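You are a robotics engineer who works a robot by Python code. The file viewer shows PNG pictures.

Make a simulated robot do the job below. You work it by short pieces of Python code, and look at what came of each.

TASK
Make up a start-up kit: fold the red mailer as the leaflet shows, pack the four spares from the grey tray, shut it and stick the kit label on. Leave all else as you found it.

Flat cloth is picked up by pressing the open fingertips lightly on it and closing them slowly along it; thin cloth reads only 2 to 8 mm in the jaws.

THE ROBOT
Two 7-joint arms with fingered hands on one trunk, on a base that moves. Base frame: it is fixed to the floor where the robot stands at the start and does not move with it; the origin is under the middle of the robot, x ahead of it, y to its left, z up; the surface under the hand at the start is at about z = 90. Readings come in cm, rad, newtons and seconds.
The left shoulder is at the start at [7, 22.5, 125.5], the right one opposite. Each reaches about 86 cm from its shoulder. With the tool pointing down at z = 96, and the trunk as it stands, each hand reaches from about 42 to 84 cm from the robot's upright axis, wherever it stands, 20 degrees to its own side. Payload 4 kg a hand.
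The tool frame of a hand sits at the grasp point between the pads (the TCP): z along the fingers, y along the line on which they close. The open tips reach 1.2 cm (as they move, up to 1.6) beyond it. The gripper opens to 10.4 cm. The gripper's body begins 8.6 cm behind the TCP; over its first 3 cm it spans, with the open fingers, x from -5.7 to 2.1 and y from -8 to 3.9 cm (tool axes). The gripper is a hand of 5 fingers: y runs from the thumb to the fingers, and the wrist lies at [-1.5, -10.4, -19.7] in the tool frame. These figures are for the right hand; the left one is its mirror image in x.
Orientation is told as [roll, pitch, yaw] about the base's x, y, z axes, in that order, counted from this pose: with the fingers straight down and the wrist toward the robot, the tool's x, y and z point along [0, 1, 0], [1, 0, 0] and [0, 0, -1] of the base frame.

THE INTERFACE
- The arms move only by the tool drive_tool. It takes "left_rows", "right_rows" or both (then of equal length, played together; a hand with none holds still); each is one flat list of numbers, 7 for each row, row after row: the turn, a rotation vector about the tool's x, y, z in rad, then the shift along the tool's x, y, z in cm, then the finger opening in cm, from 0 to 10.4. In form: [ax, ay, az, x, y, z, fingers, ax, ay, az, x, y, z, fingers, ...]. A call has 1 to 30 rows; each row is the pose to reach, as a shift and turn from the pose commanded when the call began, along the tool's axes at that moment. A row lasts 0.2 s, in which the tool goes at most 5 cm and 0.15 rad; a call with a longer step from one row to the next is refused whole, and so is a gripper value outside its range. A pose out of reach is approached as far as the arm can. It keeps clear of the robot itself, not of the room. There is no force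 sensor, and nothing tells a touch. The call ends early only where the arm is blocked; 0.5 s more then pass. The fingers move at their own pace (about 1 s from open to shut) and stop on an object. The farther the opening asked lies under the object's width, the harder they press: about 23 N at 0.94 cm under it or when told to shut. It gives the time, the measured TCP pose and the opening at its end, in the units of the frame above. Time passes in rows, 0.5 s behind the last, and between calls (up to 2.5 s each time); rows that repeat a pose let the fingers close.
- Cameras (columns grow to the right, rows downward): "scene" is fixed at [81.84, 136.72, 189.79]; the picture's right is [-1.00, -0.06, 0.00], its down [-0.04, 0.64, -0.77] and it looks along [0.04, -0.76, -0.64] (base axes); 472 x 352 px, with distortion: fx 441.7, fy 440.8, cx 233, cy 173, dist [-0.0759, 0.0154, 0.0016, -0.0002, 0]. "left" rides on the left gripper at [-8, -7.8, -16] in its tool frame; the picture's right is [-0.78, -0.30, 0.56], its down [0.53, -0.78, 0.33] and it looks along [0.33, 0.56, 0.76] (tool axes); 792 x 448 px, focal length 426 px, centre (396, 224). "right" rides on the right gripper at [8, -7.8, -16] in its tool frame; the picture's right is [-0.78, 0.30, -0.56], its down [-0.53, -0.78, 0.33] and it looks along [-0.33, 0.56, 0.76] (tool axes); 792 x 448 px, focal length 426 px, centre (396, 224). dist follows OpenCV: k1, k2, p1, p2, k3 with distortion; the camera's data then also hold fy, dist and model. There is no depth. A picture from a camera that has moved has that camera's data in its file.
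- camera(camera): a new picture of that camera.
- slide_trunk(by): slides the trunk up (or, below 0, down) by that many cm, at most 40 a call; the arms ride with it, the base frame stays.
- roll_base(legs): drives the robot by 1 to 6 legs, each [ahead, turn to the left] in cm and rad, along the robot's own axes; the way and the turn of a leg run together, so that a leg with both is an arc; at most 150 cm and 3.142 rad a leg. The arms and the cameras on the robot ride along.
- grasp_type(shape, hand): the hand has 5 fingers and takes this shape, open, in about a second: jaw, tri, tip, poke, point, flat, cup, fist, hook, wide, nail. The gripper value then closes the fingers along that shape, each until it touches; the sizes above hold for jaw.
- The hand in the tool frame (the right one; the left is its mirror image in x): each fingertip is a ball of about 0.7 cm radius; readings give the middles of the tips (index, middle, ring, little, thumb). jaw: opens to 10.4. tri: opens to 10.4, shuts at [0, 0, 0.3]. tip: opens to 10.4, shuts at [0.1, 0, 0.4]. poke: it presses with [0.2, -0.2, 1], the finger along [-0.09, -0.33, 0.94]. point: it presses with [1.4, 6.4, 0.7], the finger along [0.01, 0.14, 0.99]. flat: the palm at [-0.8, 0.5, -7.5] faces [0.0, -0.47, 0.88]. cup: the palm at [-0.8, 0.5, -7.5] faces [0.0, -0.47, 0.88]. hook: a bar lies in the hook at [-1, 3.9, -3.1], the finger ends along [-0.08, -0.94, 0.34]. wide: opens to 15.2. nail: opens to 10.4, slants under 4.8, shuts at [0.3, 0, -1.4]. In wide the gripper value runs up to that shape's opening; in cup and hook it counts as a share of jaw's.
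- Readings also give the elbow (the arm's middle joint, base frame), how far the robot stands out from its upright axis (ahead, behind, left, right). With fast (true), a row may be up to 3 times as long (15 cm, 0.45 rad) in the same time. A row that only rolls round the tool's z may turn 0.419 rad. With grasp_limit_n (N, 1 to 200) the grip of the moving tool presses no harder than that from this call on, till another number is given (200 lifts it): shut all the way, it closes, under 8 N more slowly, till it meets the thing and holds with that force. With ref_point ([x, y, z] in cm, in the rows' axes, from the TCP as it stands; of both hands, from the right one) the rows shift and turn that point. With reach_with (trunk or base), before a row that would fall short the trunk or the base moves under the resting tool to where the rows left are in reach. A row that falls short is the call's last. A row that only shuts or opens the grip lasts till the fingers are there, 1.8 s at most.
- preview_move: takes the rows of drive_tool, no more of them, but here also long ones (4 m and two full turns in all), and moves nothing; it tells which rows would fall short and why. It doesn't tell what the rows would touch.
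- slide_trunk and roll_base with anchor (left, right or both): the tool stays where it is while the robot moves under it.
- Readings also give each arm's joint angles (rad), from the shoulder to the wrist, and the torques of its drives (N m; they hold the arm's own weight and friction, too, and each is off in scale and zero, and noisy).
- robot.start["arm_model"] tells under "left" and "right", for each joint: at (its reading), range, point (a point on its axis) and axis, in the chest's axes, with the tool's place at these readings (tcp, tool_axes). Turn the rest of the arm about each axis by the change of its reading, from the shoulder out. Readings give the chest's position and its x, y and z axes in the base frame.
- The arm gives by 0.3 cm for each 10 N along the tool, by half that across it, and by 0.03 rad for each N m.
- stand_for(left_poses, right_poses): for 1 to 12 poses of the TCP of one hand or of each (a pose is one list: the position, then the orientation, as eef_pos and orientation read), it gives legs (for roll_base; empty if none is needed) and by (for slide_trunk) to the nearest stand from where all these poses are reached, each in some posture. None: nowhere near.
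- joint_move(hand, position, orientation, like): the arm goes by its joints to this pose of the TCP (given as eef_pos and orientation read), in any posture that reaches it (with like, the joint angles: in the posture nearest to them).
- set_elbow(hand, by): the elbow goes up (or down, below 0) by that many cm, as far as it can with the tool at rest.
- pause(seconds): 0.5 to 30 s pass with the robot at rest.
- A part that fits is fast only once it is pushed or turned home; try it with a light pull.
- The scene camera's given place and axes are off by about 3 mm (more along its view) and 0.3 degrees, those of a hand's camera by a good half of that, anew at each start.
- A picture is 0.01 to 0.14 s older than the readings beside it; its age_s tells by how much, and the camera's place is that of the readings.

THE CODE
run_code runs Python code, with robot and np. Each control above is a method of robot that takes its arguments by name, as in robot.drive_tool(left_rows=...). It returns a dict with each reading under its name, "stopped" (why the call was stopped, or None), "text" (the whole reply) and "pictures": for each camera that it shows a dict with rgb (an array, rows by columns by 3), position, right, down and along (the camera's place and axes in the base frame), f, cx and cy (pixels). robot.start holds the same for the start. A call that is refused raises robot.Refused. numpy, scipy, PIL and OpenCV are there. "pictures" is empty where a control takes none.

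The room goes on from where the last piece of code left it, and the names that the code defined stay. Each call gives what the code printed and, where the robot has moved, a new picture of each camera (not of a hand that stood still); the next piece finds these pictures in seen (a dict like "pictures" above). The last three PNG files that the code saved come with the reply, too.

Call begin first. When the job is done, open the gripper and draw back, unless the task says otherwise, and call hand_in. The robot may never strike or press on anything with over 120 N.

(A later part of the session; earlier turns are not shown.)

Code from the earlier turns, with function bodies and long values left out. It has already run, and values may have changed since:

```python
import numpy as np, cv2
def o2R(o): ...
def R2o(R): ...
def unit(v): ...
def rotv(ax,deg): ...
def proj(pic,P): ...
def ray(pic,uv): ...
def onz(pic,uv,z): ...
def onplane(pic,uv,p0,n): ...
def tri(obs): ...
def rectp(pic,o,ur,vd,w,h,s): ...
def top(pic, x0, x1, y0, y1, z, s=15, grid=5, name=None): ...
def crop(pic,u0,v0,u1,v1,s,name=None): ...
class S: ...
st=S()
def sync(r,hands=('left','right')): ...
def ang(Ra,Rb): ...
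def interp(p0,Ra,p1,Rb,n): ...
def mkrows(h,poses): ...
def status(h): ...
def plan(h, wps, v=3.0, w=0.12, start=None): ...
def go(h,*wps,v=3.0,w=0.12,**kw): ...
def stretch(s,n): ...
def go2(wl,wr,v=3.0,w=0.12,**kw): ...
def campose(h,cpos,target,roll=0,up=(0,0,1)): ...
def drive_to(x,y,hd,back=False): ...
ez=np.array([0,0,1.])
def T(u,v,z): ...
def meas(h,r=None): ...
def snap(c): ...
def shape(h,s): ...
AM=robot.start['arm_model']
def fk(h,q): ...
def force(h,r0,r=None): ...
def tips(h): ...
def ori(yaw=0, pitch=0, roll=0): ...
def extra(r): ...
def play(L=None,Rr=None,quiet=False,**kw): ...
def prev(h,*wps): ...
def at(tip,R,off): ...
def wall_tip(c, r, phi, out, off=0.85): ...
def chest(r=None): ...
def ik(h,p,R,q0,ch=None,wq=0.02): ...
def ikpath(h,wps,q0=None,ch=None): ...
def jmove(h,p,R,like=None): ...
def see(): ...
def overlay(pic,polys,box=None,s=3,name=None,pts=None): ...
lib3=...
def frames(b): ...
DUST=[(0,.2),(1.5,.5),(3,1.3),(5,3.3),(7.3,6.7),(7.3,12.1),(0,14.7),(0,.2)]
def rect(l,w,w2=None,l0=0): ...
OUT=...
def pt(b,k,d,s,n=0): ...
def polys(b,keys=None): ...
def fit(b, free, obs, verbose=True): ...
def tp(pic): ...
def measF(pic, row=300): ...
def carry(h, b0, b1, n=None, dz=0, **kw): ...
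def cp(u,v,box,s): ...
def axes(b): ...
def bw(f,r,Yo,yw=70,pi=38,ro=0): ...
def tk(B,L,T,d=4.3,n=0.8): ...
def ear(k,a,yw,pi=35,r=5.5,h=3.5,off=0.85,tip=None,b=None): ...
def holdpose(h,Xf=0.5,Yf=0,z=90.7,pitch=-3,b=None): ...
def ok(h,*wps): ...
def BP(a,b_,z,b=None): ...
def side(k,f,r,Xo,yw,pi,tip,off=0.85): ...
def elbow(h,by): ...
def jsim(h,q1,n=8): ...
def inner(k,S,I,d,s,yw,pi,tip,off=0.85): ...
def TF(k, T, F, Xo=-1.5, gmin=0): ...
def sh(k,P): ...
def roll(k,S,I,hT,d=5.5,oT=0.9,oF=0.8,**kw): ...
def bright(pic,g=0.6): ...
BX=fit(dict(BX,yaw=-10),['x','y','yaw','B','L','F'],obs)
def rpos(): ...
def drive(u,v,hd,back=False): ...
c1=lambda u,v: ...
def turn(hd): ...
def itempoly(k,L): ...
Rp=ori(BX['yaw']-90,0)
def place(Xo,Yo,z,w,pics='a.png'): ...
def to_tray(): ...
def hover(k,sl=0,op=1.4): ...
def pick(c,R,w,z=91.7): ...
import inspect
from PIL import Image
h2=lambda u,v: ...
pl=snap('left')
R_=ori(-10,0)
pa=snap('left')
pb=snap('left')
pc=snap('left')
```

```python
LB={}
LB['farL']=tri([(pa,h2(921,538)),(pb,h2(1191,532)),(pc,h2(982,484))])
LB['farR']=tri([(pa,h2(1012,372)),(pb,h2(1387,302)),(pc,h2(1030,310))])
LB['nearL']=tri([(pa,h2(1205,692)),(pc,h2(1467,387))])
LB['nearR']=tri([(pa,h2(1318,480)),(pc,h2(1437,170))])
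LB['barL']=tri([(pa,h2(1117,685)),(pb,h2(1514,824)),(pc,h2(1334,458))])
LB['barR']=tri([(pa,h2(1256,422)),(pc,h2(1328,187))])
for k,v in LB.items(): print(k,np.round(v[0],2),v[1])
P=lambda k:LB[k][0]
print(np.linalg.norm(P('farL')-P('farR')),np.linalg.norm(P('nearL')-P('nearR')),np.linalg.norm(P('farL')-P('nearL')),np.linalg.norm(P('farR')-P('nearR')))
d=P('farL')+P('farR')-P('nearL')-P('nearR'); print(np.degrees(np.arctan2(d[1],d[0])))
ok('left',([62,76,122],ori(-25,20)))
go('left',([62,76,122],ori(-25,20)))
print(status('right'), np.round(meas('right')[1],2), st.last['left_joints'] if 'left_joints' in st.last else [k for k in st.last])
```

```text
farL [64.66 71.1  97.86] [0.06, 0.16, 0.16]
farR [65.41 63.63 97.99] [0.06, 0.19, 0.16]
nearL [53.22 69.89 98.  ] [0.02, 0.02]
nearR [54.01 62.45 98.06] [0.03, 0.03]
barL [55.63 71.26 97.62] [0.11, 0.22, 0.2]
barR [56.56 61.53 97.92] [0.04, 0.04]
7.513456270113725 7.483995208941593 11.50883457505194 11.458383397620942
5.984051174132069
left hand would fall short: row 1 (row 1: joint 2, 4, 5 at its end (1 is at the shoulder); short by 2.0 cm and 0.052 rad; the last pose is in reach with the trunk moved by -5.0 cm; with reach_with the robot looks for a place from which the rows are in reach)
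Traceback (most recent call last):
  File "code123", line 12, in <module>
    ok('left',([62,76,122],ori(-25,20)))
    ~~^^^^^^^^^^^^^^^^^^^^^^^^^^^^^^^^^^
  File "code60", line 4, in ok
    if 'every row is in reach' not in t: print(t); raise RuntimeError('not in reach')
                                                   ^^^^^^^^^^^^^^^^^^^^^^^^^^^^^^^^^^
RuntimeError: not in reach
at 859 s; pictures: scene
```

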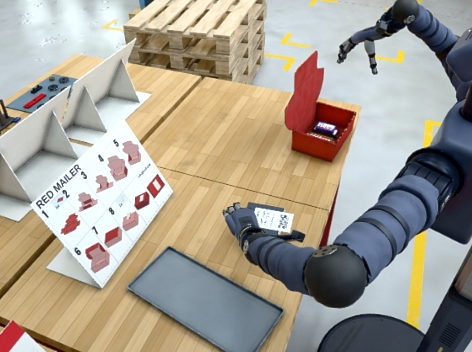

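```python
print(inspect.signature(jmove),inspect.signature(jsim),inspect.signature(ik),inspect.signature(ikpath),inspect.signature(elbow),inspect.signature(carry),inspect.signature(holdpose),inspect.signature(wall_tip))
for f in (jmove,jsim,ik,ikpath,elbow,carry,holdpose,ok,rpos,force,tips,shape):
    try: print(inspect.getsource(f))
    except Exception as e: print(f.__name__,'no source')
print({k:v for k,v in st.last.items() if k not in('pictures','text')})
print(meas('right'),rpos())
```

```text
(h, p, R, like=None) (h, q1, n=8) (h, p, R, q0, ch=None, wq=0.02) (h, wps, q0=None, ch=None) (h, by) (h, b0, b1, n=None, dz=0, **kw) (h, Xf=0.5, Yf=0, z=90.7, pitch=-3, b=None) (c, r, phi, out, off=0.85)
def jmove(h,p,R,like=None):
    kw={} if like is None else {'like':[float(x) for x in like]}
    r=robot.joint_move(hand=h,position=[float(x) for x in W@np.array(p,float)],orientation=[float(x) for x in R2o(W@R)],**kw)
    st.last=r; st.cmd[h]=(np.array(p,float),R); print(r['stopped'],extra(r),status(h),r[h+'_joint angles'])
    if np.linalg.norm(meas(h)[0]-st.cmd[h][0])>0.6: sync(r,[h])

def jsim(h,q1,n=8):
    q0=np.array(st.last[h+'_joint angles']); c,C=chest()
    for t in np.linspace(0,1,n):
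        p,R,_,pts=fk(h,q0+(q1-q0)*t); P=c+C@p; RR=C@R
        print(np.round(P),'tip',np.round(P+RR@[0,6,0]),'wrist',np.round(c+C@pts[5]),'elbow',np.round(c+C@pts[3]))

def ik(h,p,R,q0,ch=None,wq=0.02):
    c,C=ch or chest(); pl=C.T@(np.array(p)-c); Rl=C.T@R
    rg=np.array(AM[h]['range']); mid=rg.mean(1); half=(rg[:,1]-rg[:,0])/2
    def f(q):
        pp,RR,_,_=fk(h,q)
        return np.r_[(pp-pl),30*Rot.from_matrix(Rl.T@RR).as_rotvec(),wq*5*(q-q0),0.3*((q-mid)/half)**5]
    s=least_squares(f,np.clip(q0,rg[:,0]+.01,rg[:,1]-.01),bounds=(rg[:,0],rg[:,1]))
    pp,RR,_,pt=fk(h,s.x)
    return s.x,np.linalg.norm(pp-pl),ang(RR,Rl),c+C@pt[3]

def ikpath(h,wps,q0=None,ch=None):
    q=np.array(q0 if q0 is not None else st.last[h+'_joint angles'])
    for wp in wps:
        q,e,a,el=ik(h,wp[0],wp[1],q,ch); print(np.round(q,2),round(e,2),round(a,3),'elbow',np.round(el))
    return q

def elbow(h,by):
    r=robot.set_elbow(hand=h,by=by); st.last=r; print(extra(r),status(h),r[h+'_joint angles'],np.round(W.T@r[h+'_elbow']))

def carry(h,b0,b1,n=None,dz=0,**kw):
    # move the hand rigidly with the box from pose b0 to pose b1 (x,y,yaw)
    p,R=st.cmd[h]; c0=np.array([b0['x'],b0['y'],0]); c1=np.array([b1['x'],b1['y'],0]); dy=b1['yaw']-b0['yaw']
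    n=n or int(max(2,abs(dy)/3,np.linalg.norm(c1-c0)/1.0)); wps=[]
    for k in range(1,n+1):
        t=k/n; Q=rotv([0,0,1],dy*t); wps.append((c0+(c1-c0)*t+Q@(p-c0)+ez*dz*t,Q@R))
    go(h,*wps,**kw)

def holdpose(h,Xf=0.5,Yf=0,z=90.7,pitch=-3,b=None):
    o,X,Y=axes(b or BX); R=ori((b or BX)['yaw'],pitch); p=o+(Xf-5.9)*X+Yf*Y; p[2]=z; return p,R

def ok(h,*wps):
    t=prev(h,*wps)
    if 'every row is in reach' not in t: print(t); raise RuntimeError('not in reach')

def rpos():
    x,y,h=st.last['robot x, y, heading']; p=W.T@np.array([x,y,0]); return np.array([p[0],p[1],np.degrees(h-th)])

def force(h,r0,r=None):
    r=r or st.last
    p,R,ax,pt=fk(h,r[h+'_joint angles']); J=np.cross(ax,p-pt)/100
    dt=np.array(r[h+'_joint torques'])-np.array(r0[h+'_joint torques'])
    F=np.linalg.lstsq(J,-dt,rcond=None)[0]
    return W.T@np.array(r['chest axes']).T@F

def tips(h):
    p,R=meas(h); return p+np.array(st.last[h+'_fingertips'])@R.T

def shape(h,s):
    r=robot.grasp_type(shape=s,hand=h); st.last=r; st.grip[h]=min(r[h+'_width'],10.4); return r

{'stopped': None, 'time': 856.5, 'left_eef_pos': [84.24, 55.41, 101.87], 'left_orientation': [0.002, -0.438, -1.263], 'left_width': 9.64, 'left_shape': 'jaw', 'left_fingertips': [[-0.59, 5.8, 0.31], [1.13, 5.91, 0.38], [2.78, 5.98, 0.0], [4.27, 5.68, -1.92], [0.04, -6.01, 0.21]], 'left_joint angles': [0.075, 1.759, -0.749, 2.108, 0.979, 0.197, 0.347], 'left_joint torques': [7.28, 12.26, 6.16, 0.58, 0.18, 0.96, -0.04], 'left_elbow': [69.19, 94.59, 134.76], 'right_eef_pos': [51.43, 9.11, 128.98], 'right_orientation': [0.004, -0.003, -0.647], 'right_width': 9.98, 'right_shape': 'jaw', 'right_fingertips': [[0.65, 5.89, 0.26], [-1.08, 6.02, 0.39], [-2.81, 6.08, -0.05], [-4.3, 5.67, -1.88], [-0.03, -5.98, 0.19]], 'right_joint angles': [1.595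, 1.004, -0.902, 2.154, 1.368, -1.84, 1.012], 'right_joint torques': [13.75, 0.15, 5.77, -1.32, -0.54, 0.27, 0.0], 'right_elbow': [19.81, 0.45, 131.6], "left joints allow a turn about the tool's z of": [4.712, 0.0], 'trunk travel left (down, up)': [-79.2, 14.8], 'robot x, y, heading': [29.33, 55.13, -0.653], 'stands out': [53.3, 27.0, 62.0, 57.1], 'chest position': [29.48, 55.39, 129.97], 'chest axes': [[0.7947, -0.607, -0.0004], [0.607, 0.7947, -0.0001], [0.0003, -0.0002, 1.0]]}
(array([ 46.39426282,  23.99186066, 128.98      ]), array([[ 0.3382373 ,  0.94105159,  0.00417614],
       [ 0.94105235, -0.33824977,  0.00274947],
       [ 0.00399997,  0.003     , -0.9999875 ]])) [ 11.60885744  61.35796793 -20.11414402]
at 859 s; pictures: none, as the robot has not moved
```

```python
wps=[([69,76,112],ori(-40,5)),([68,70,125],ori(-25,0)),([63,67.4,129],ori(-20,0))]
print(prev('left',*wps)); ikpath('left',wps)
```

```text
every row is in reach
[-0.28  2.05  0.03  2.11  1.5  -0.4   0.48] 0.0 0.0 elbow [ 42. 106. 144.]
[-0.37  2.17  0.6   2.05  1.67 -0.95  0.82] 0.0 0.0 elbow [ 43. 102. 148.]
[-0.4   2.19  0.86  2.13  1.68 -1.19  1.05] 0.0 0.0 elbow [ 44. 102. 148.]
at 861 s; pictures: scene
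```

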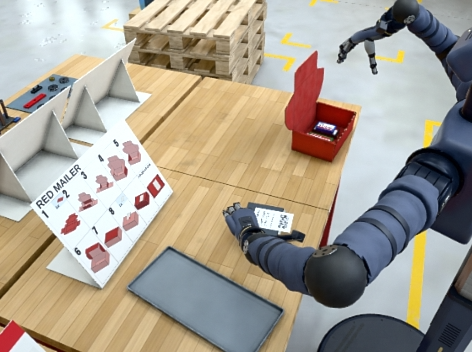

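```python
go('left',*wps,v=2.5)
print(st.last['stands out'])
drive(0,19,-8.5,back=True)
r=robot.slide_trunk(by=6); sync(r); print(r['chest position'],status('left'),status('right'))
```

```text
left pos [ 62.96  67.33 128.89] err [-0.04 -0.07 -0.11] rot 0.005 w 9.64
[54.0, 27.0, 53.2, 57.0]
[[0.0, 1.65], [-43.92, 0.0], [0.0, -1.45]]
None [5.73, 18.0, -0.436]
[ 0.1 18.9 -7.7] []
[5.77, 17.96, 135.61] left pos [ 49.15  35.47 134.66] err [0. 0. 0.] rot 0.000 w 9.64 right pos [ 42.24 -10.49 134.96] err [0. 0. 0.] rot 0.000 w 9.98
at 878 s; pictures: scene, right, left
```

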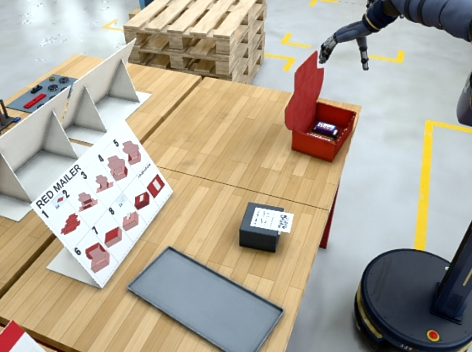

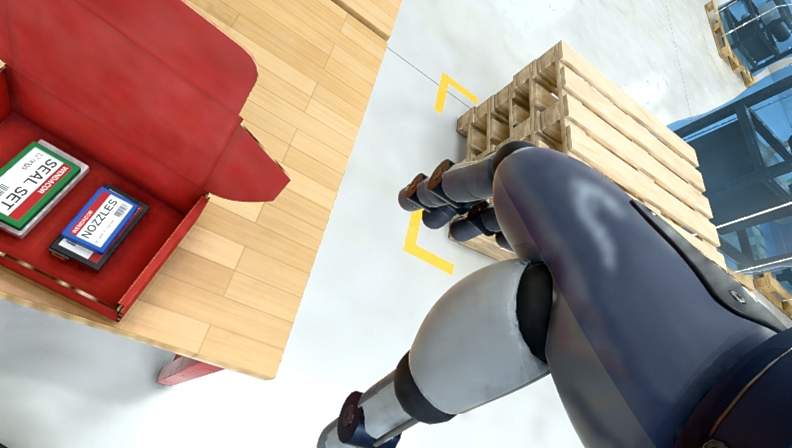

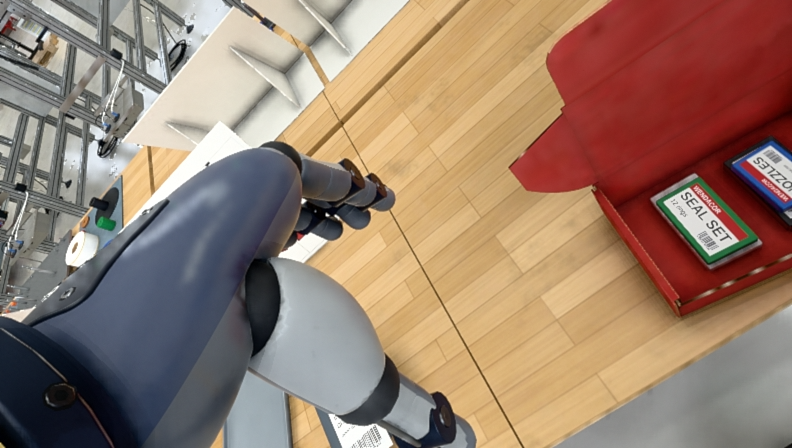

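```python
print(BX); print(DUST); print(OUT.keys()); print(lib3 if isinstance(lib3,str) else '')
pl=snap('left'); pr=snap('right'); ps=snap('scene')
K=['F','B','L','T','DL','DR','SL','SR']
overlay(pl,polys(BX,K),(480,0,792,330),3,'a.png'); overlay(pr,polys(BX,K),(0,0,330,330),3,'b.png'); overlay(ps,polys(BX,K),(275,40,375,170),7,'c.png')
```

```text
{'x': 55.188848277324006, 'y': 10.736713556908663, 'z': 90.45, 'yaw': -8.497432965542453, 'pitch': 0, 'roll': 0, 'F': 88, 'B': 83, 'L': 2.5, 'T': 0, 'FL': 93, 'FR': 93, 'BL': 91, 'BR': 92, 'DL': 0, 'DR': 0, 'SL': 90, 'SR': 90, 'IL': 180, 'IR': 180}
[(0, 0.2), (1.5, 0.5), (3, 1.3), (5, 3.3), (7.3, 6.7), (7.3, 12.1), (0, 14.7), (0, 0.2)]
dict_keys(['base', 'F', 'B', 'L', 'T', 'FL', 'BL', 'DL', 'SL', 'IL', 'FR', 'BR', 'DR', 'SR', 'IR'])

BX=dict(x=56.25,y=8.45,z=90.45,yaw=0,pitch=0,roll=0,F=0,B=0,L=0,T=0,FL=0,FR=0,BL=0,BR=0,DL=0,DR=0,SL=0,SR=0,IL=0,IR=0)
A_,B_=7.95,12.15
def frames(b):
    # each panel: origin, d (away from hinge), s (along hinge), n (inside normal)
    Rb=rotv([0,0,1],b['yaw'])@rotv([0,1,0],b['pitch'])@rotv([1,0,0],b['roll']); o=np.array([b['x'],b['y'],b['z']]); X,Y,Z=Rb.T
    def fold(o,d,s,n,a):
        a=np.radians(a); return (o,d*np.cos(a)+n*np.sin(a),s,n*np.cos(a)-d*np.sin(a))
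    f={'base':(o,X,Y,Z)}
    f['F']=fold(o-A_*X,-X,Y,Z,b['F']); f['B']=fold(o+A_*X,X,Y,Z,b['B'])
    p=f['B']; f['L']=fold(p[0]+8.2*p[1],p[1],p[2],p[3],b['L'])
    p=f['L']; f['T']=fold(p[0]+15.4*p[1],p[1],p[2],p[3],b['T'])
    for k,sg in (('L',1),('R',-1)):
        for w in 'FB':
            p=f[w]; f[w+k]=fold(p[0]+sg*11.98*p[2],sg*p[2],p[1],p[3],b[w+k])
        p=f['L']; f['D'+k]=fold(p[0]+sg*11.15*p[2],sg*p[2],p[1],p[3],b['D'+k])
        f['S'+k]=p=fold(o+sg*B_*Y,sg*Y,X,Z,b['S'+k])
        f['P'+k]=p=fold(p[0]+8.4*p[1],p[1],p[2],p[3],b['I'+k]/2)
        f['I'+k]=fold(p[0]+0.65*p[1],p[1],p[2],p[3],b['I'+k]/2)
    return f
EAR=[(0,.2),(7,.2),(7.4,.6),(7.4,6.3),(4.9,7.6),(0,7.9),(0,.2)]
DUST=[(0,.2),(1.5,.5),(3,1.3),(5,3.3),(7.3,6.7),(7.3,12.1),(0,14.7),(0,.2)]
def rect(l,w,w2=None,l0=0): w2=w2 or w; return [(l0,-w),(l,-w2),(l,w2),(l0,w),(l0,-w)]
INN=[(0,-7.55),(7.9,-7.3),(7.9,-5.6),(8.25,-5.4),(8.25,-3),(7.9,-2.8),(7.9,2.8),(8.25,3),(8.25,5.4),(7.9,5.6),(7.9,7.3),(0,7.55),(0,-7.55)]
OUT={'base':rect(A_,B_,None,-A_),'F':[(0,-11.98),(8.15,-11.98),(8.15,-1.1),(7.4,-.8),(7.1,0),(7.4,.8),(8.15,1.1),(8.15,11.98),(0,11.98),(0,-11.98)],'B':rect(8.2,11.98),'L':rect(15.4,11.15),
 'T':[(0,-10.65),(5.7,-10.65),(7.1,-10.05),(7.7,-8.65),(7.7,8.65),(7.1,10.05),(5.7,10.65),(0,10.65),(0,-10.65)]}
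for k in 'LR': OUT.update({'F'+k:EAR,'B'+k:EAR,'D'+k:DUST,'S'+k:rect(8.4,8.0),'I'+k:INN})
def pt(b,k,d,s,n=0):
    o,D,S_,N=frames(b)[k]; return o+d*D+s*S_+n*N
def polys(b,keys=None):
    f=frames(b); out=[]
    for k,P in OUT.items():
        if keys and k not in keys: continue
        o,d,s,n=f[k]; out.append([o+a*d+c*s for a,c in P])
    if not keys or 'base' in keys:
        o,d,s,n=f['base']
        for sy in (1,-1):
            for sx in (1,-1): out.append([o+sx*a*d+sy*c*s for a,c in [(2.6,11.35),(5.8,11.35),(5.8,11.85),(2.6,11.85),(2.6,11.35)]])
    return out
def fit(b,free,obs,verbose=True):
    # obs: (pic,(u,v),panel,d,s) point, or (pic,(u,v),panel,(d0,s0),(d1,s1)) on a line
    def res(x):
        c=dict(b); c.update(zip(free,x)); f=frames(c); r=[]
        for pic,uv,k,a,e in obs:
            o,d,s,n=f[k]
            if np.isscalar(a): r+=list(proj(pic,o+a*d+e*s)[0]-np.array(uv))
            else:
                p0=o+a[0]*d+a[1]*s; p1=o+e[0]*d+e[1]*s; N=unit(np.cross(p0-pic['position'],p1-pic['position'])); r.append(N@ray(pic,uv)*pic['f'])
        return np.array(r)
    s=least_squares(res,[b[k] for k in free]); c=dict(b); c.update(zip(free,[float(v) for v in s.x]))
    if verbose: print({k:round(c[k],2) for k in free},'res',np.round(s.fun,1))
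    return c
at 880 s; pictures: a.png, b.png, c.png
```

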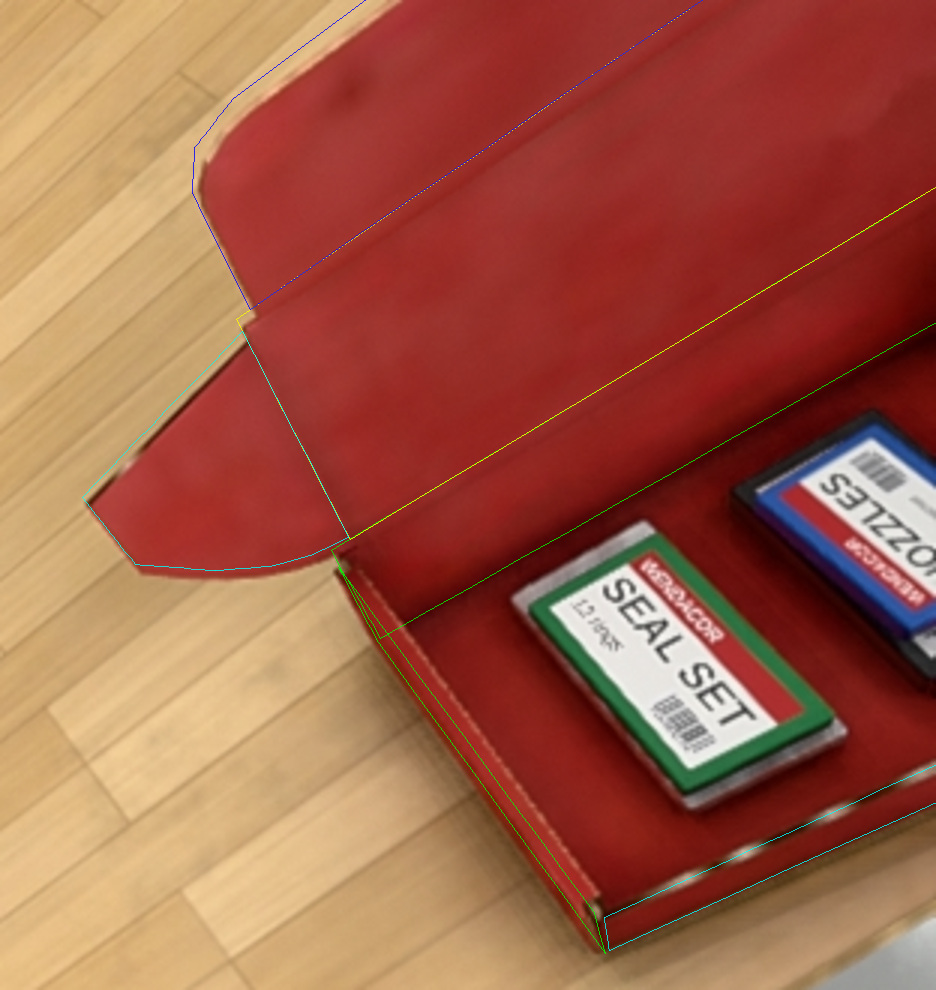

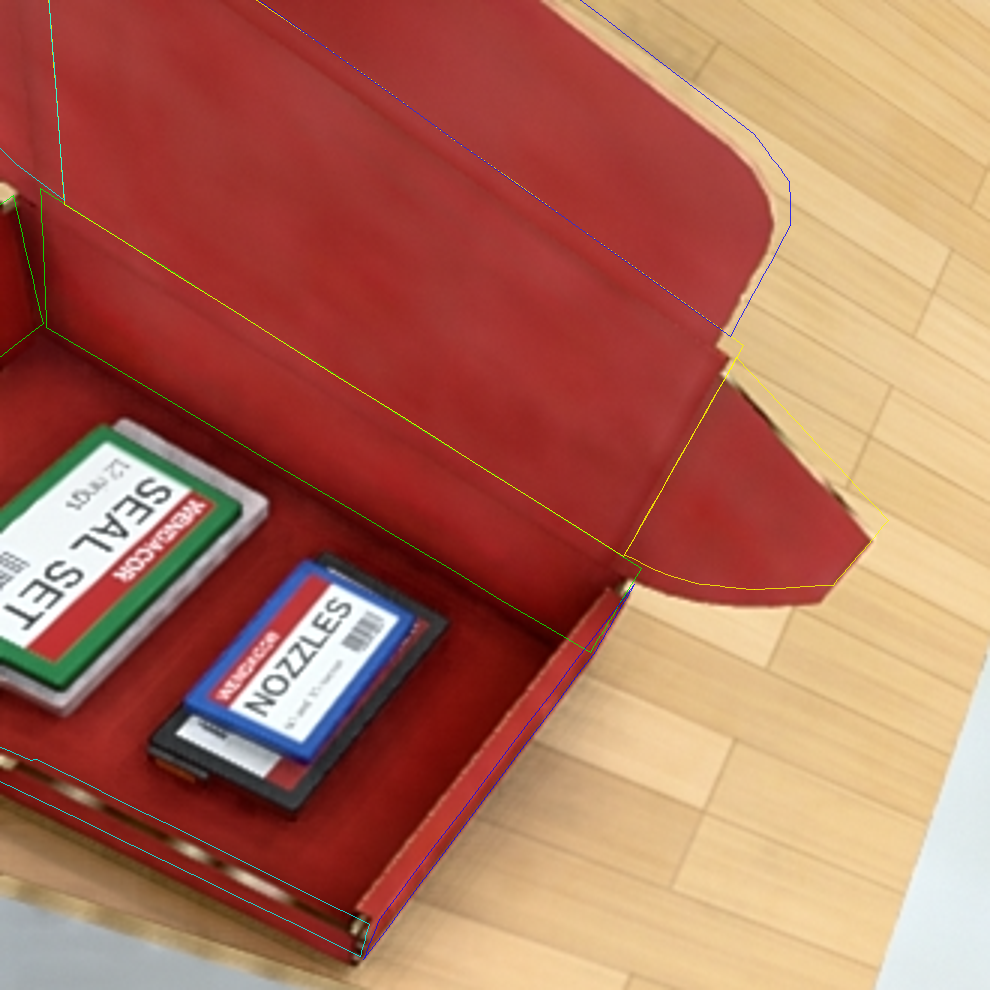

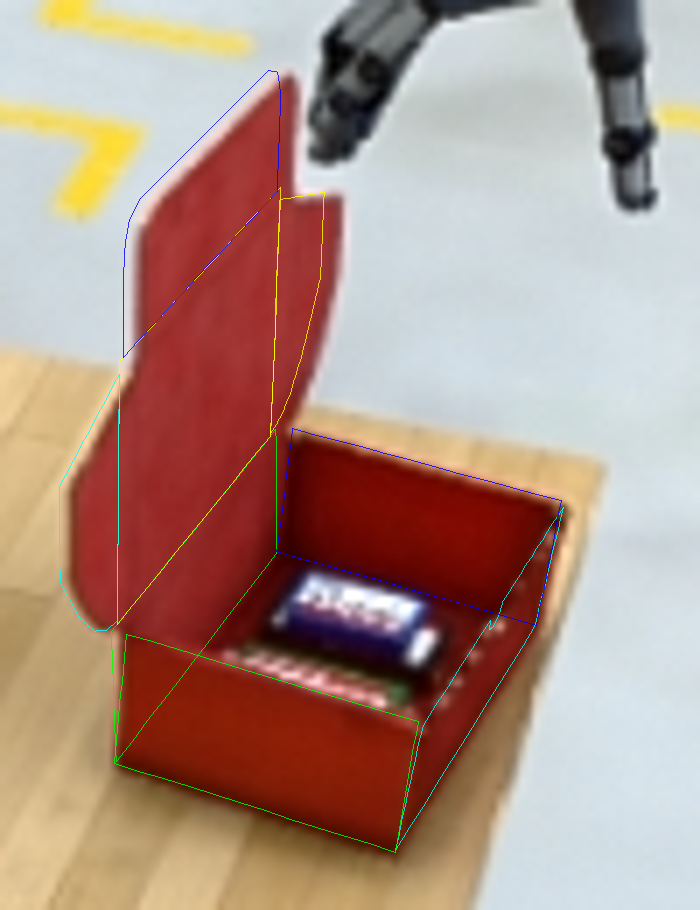

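```python
bl=(480,0,792,330); br=(0,0,330,330); bs=(275,40,375,170)
obs=[(pl,cp(88,505,bl,3),'DL',7.3,12.1),(pl,cp(140,573,bl,3),'DL',7.3,6.7),(pl,cp(244,329,bl,3),'L',15.4,11.15),
 (pl,cp(600,951,bl,3),'base',-7.95,12.15),(pl,cp(338,572,bl,3),'SL',8.4,8.0),(pl,cp(750,853,bl,3),'F',(8.15,11),(8.15,2)),
 (pl,cp(300,75,bl,3),'T',(7.7,8),(7.7,-8)),
 (pr,cp(873,542,br,3),'DR',7.3,12.1),(pr,cp(823,604,br,3),'DR',7.3,6.7),(pr,cp(731,356,br,3),'L',15.4,-11.15),
 (pr,cp(358,964,br,3),'base',-7.95,-12.15),(pr,cp(630,592,br,3),'SR',8.4,8.0),(pr,cp(195,853,br,3),'F',(8.15,-11),(8.15,-2)),
 (pr,cp(640,75,br,3),'T',(7.7,8),(7.7,-8)),(pr,cp(622,567,br,3),'L',0,-11.15),(pl,cp(357,546,bl,3),'L',0,11.15)]
b1=fit(BX,['x','y','yaw','B','L','T','DL','DR','F'],obs)
overlay(pl,polys(b1,K),bl,3,'a.png'); overlay(pr,polys(b1,K),br,3,'b.png'); overlay(ps,polys(b1,K),bs,7,'c.png')
```

```text
{'x': 55.05, 'y': 10.83, 'yaw': -9.04, 'B': 84.93, 'L': 1.29, 'T': 1.23, 'DL': 0.64, 'DR': 3.1, 'F': 87.39} res [-0.   0.3  0.2 -0.4  0.1 -0.3  0.6  1.3  0.4 -1.3 -0.9  0.1  0.7 -0.1
 -0.7  0.1  0.8  0.9 -0.5 -0.5  0.2 -1.  -0.9 -0.1 -1.7 -0.4 -0.8 -0.4]
at 880 s; pictures: a.png, b.png, c.png
```

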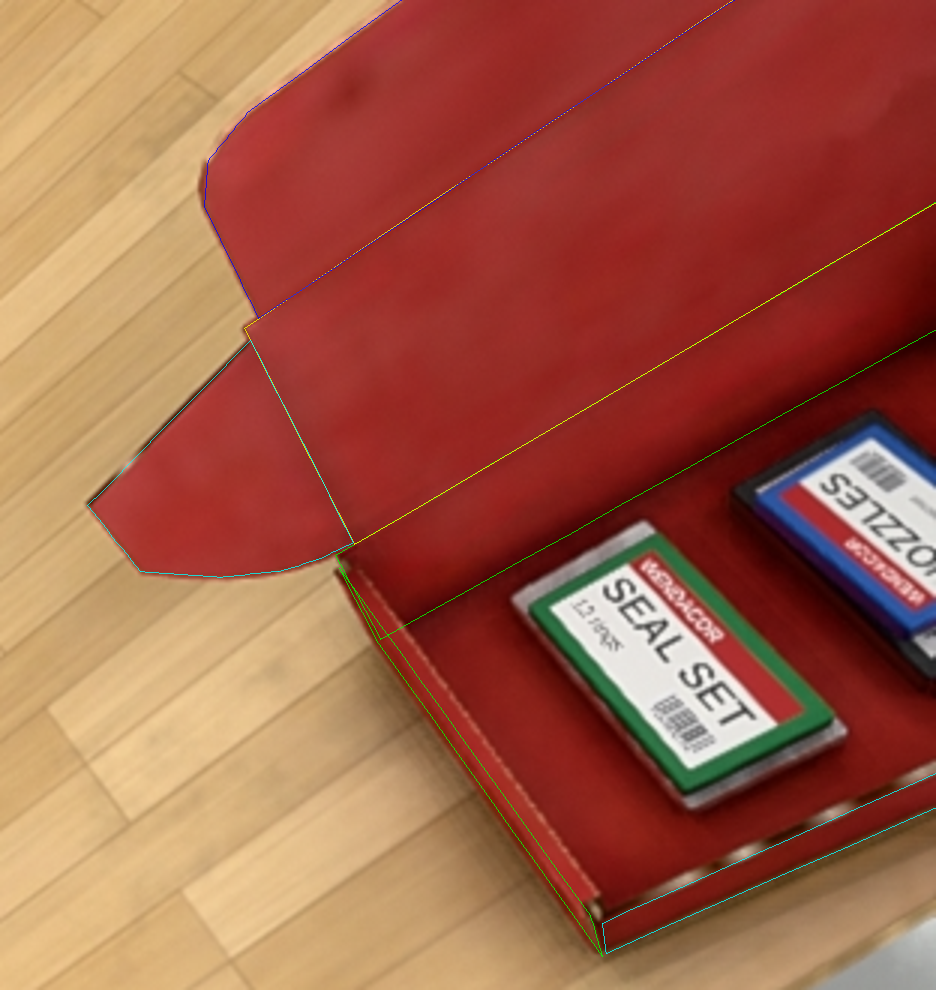

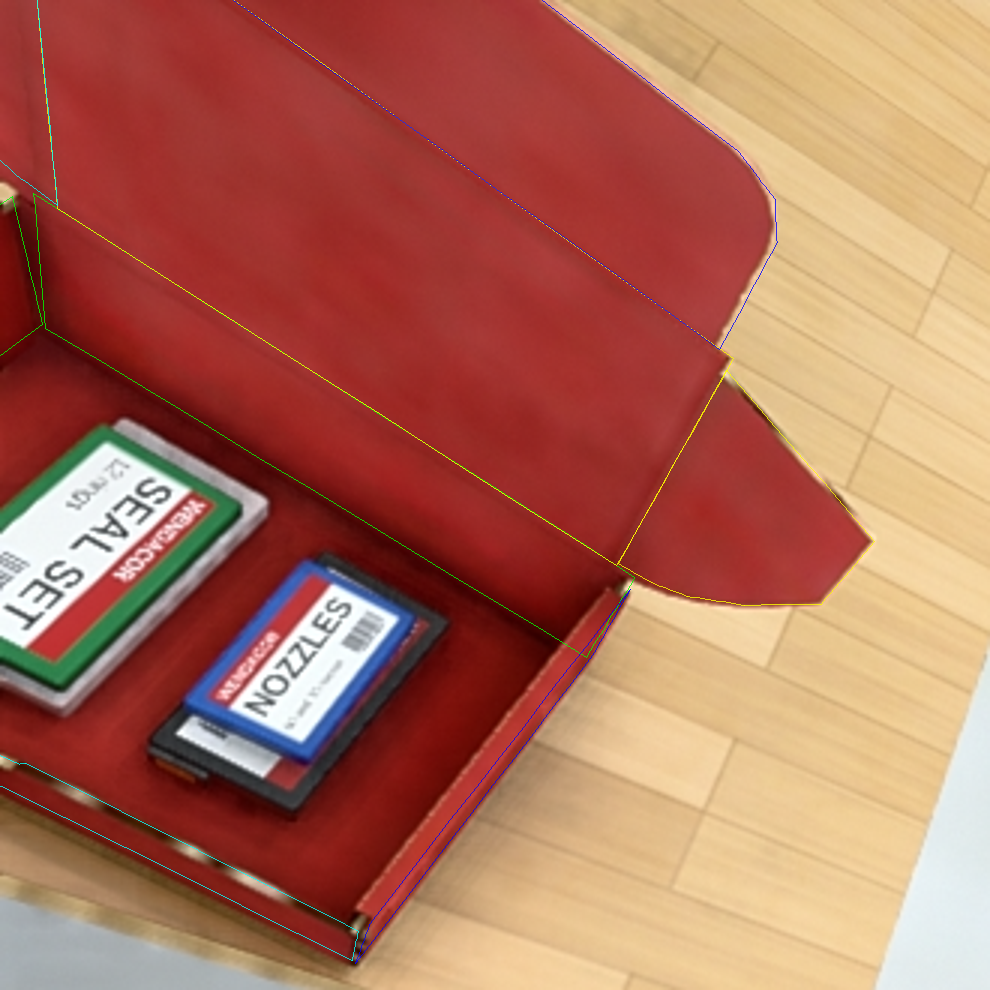

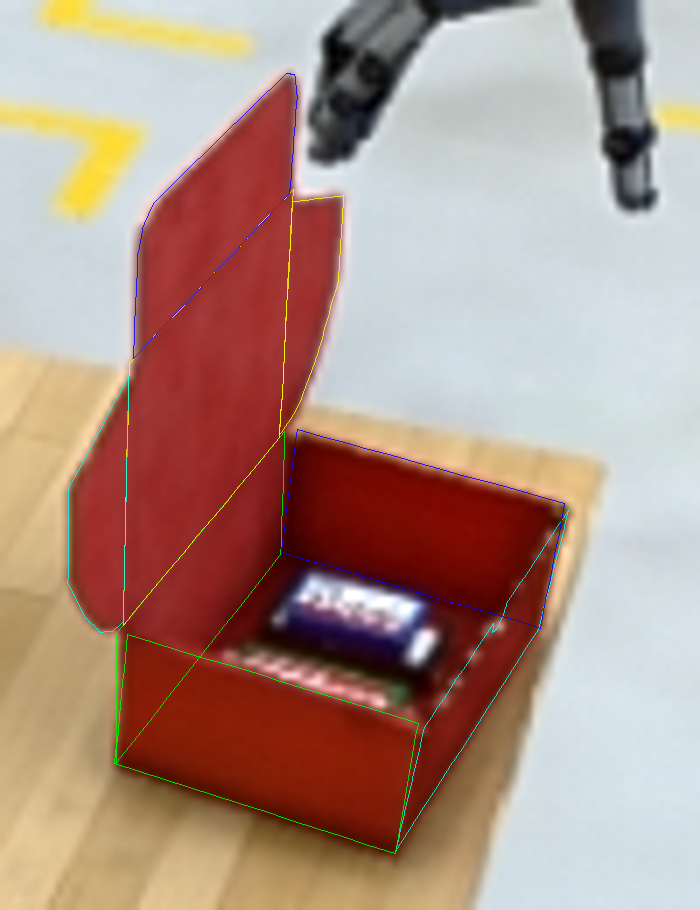

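```python
BX=b1; BX['DL']=BX['DR']=1; yb=BX['yaw']
Rl=ori(yb,-4); pin=pt(BX,'DL',3.3,11.0)
print(np.round(pin,1))
wl=[(pin+[-6,3,16],Rl),(pin-Rl[:,2]*9,Rl),(pin,Rl)]
print(prev('left',*wl)); ikpath('left',wl)
JI=np.array([0.62,5.9,0.28])
def fl(b,k,a,d,s,off=0.85):
    c=dict(b); c[k]=a; return pt(c,k,d,s,-off)
Rr=ori(yb+10,0,15); print(np.round(Rr,2))
wr=[(at(fl(BX,'DR',-15,5.5,10.3)+ez*12,Rr,JI),Rr)]+[(at(fl(BX,'DR',a,5.5,10.3),Rr,JI),Rr) for a in (-15,20,50,75,100)]
print(prev('right',*wr)); ikpath('right',wr)
```

```text
[ 66.5  23.6 109.6]
left hand would fall short: row 2, 3 (row 2: joint 1, 2 at its end (1 is at the shoulder); short by 3.8 cm and 0.0 rad; another posture of the arm reaches the last pose; with reach_with the robot looks for a place from which the rows are in reach)
[-0.94  2.5   1.03  1.74  1.53 -1.05  1.08] 0.01 0.0 elbow [ 35.  55. 151.]
[-1.15  2.57  1.06  1.57  1.41 -0.92  1.06] 2.07 0.042 elbow [ 39.  53. 146.]
[-1.15  2.57  0.83  1.67  1.26 -0.7   1.28] 4.36 0.07 elbow [ 39.  53. 146.]
[[-0.02  1.   -0.  ]
 [ 0.97  0.02  0.26]
 [ 0.26  0.   -0.97]]
every row is in reach
[ 1.29  0.85 -1.06  1.71  1.22 -1.23  0.73] 0.0 0.0 elbow [ 23. -31. 130.]
[ 1.08  0.86 -1.14  1.69  1.07 -0.99  0.74] 0.0 0.0 elbow [ 21. -31. 126.]
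[ 1.05  0.94 -1.14  1.83  1.04 -1.    0.81] 0.0 0.0 elbow [ 19. -32. 126.]
[ 1.04  0.96 -1.15  1.93  0.98 -1.02  0.91] 0.0 0.0 elbow [ 18. -33. 126.]
[ 1.04  0.94 -1.16  1.99  0.93 -1.06  0.99] 0.0 0.0 elbow [ 19. -32. 126.]
[ 1.05  0.89 -1.18  2.01  0.88 -1.1   1.05] 0.0 0.0 elbow [ 20. -31. 125.]
at 883 s; pictures: scene
```

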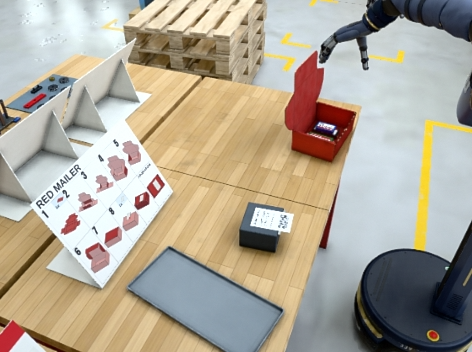

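```python
tgt=(BP(-3,22,133),ori(yb,0))
q1,e,a,el=ik('left',tgt[0],tgt[1],np.array([1.29,0.85,-1.06,1.71,1.22,-1.23,0.73])); print(np.round(q1,2),e,a,np.round(el))
print(st.last['left_joint angles'],AM['left']['range'])
jsim('left',q1); ikpath('left',wl,q0=q1)
```

```text
[ 1.9   0.94 -1.43  1.94  1.37 -1.52  0.97] 0.0005856631960890376 2.5829540390032096e-05 [ 33.  63. 143.]
[-0.188, 2.347, 0.56, 2.131, 1.819, -0.967, 0.998] [[-1.15192, 2.96706], [-0.40143, 2.56563], [-2.56563, 2.56563], [0.03491, 2.51327], [-2.86234, 2.86234], [-2.00713, 2.00713], [-3.00197, 3.00197]]
[ 49.  35. 135.] tip [ 55.  35. 135.] wrist [ 39.  38. 154.] elbow [ 19.  62. 159.]
[ 50.  45. 137.] tip [ 56.  46. 138.] wrist [ 38.  48. 156.] elbow [ 14.  67. 154.]
[ 50.  52. 136.] tip [ 56.  53. 136.] wrist [ 37.  55. 154.] elbow [ 11.  71. 148.]
[ 50.  53. 133.] tip [ 56.  54. 133.] wrist [ 38.  58. 151.] elbow [ 13.  73. 141.]
[ 52.  49. 130.] tip [ 58.  50. 130.] wrist [ 41.  57. 148.] elbow [ 17.  73. 136.]
[ 54.  43. 130.] tip [ 60.  44. 129.] wrist [ 44.  52. 148.] elbow [ 23.  71. 135.]
[ 55.  37. 131.] tip [ 61.  37. 130.] wrist [ 46.  44. 150.] elbow [ 29.  67. 137.]
[ 56.  33. 133.] tip [ 61.  32. 133.] wrist [ 45.  36. 153.] elbow [ 33.  63. 143.]
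[ 1.82  0.72 -1.59  1.74  1.3  -1.37  1.03] 0.0 0.0 elbow [ 38.  57. 142.]
[ 1.66  0.56 -1.6   1.46  1.18 -1.24  0.95] 0.0 0.0 elbow [ 41.  52. 138.]
[ 1.47  0.57 -1.59  1.48  1.01 -1.15  1.01] 0.0 0.0 elbow [ 41.  52. 133.]
at 883 s; pictures: none, as the robot has not moved
```

```python
jmove('left',tgt[0],tgt[1],like=q1)
ok('left',*wl)
go('left',(wl[0][0],Rl,5.0),(pin-Rl[:,2]*6.5,Rl),v=2)
pl=snap('left'); overlay(pl,polys(BX,K),None,1.5,'a.png',pts=np.vstack([tips('left'),pin]))
```

```text
None [] left pos [ 55.44  33.06 133.  ] err [-0.1   0.03  0.  ] rot 0.005 w 9.64 [1.859, 0.934, -1.363, 1.936, 1.358, -1.555, 0.963]
left pos [ 67.    23.63 116.17] err [0.01 0.07 0.09] rot 0.004 w 4.98
at 892 s; pictures: scene, left, a.png
```

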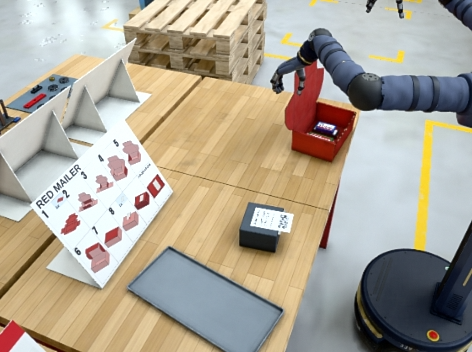

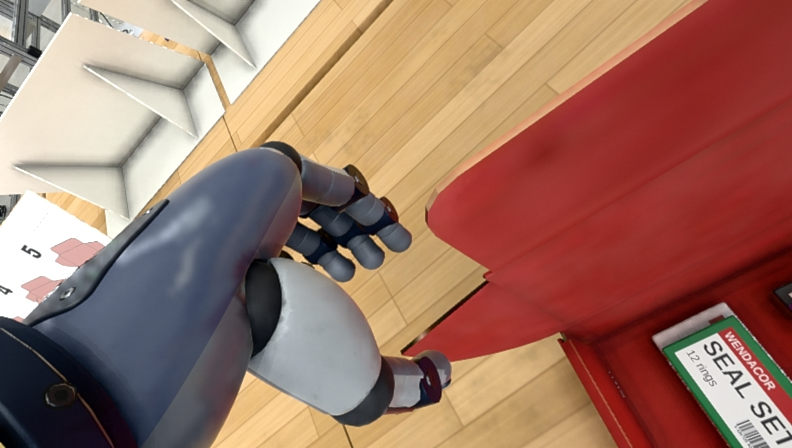

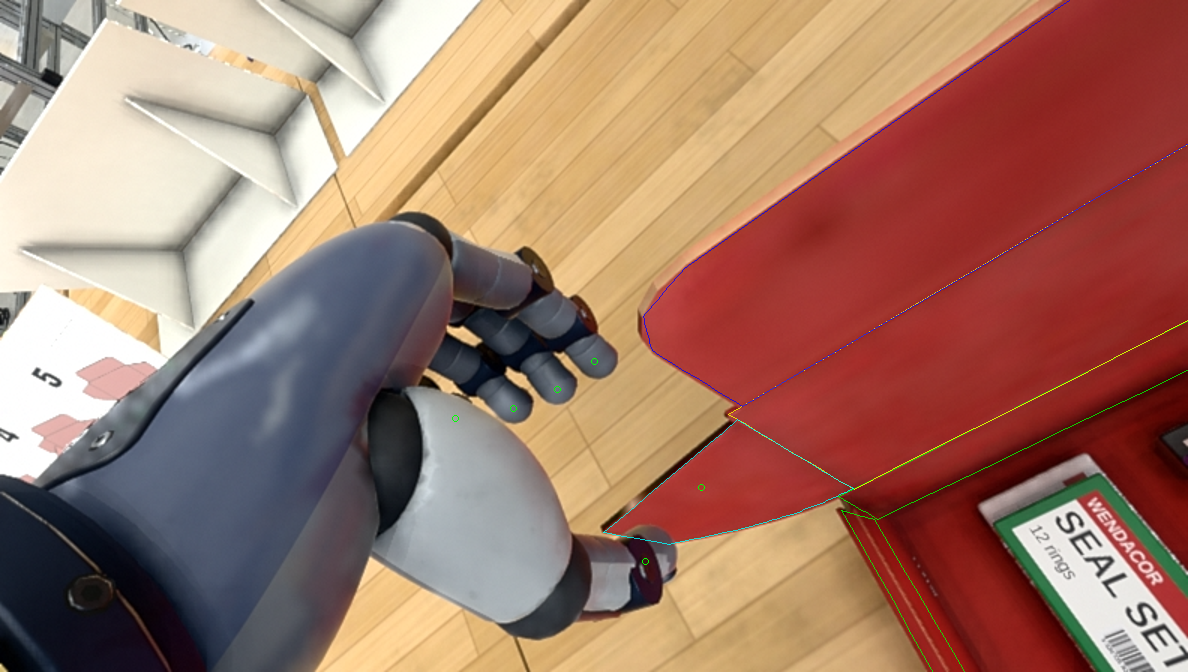

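```python
go('left',(pin,Rl),v=1.2)
go('left',(None,None,1.5,4),(None,None,0.5,3),(None,None,0,3),grasp_limit_n=20); print(st.last['left_fingertips'])
ok('right',*wr)
go('right',(wr[0][0]+[-8,-3,8],Rr,10.4),wr[0],v=2.5); go('right',wr[1],v=1.5)
pl=snap('left'); pr=snap('right'); overlay(pl,polys(BX,K),None,1.5,'a.png',pts=tips('left')); overlay(pr,polys(BX,K),None,1.5,'b.png',pts=tips('right'))
```

```text
left pos [ 66.48  23.46 109.62] err [-0.06 -0.17  0.02] rot 0.003 w 4.98
left pos [ 66.46  23.63 109.76] err [-0.08  0.    0.16] rot 0.007 w 0.49
[[-0.69, 0.89, 0.3], [0.94, 0.83, 0.25], [2.79, 0.92, -0.02], [4.17, 0.83, -1.21], [-0.11, -0.3, 0.12]]
right pos [ 58.11  -7.66 120.95] err [0.05 0.15 0.09] rot 0.002 w 9.98
right pos [ 58.08  -7.7  108.93] err [0.02 0.11 0.07] rot 0.003 w 9.98
at 903 s; pictures: scene, right, left, a.png, b.png
```

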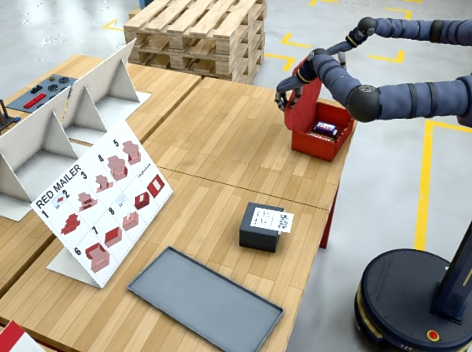

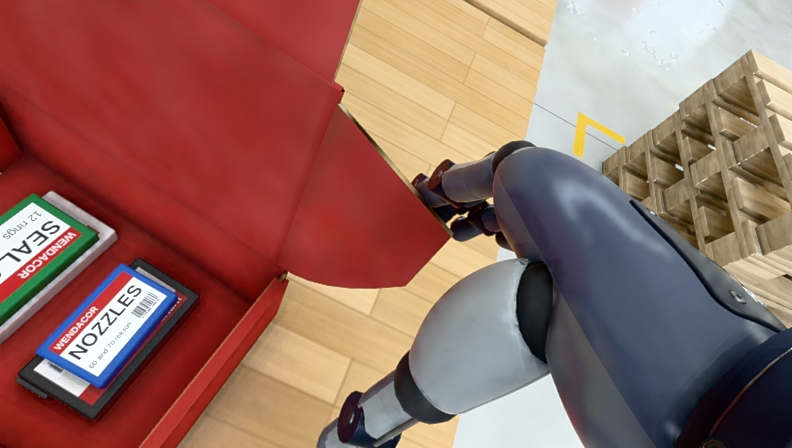

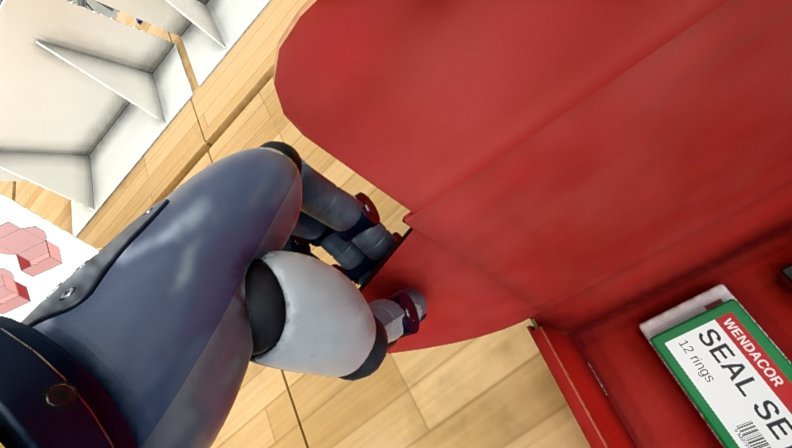

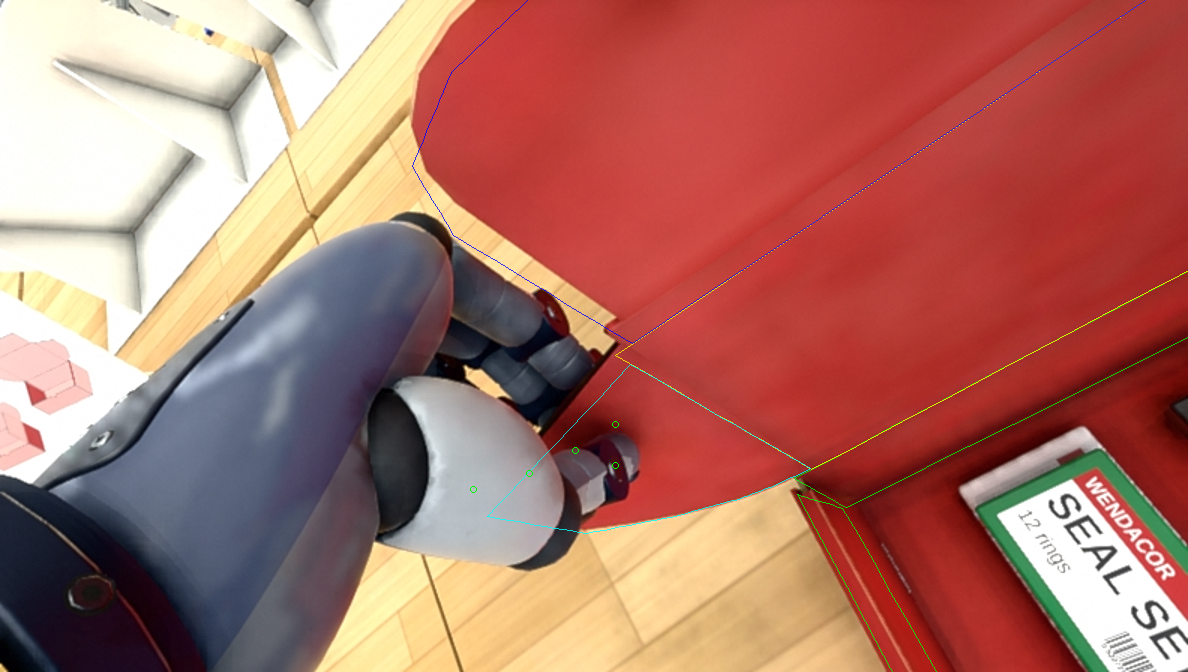

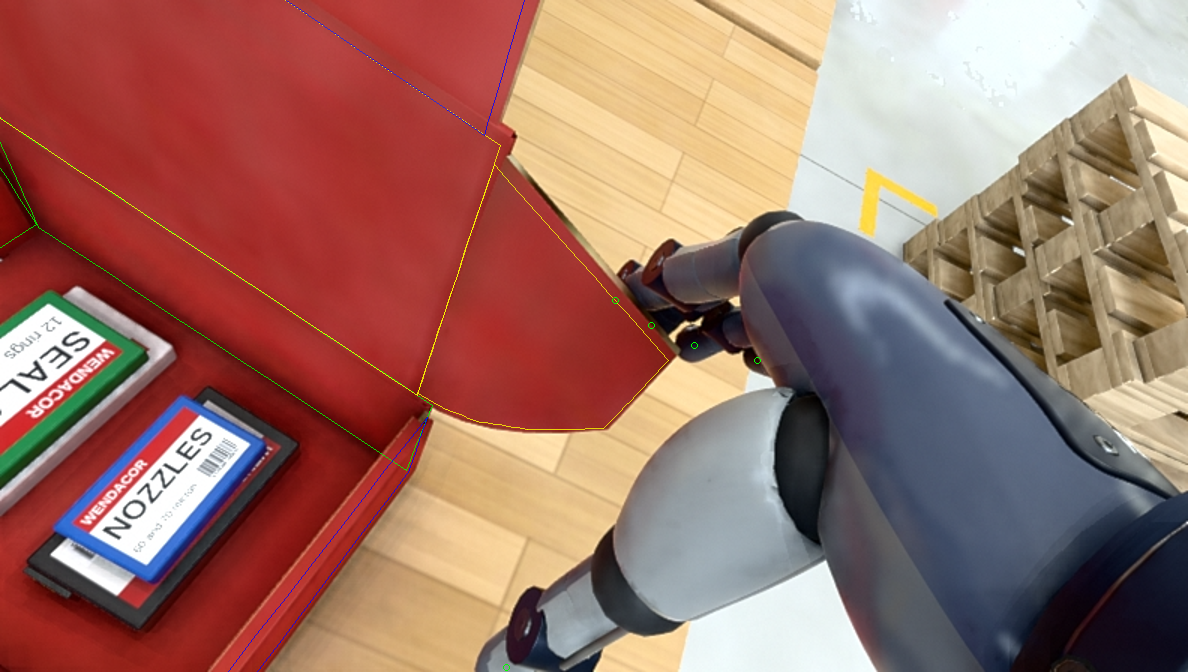

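```python
BX['L']=0.2; r0=st.last
go('right',*[(at(fl(BX,'DR',a,5.5,10.3),Rr,JI),Rr) for a in range(-10,61,10)],v=0.8)
pl=snap('left'); pr=snap('right'); b=dict(BX,DR=60); overlay(pl,polys(b,K),None,1.5,'a.png',pts=tips('left')); overlay(pr,polys(b,K),None,1.5,'b.png',pts=tips('right')); print(np.round(force('right',r0),1),np.round(force('left',r0),1))
```

```text
right pos [ 52.01  -5.08 109.51] err [-0.01  0.13  0.15] rot 0.003 w 10.05
[2.6 1.2 1.6] [-1.  -0.6 -0.1]
at 906 s; pictures: scene, right, a.png, b.png
```

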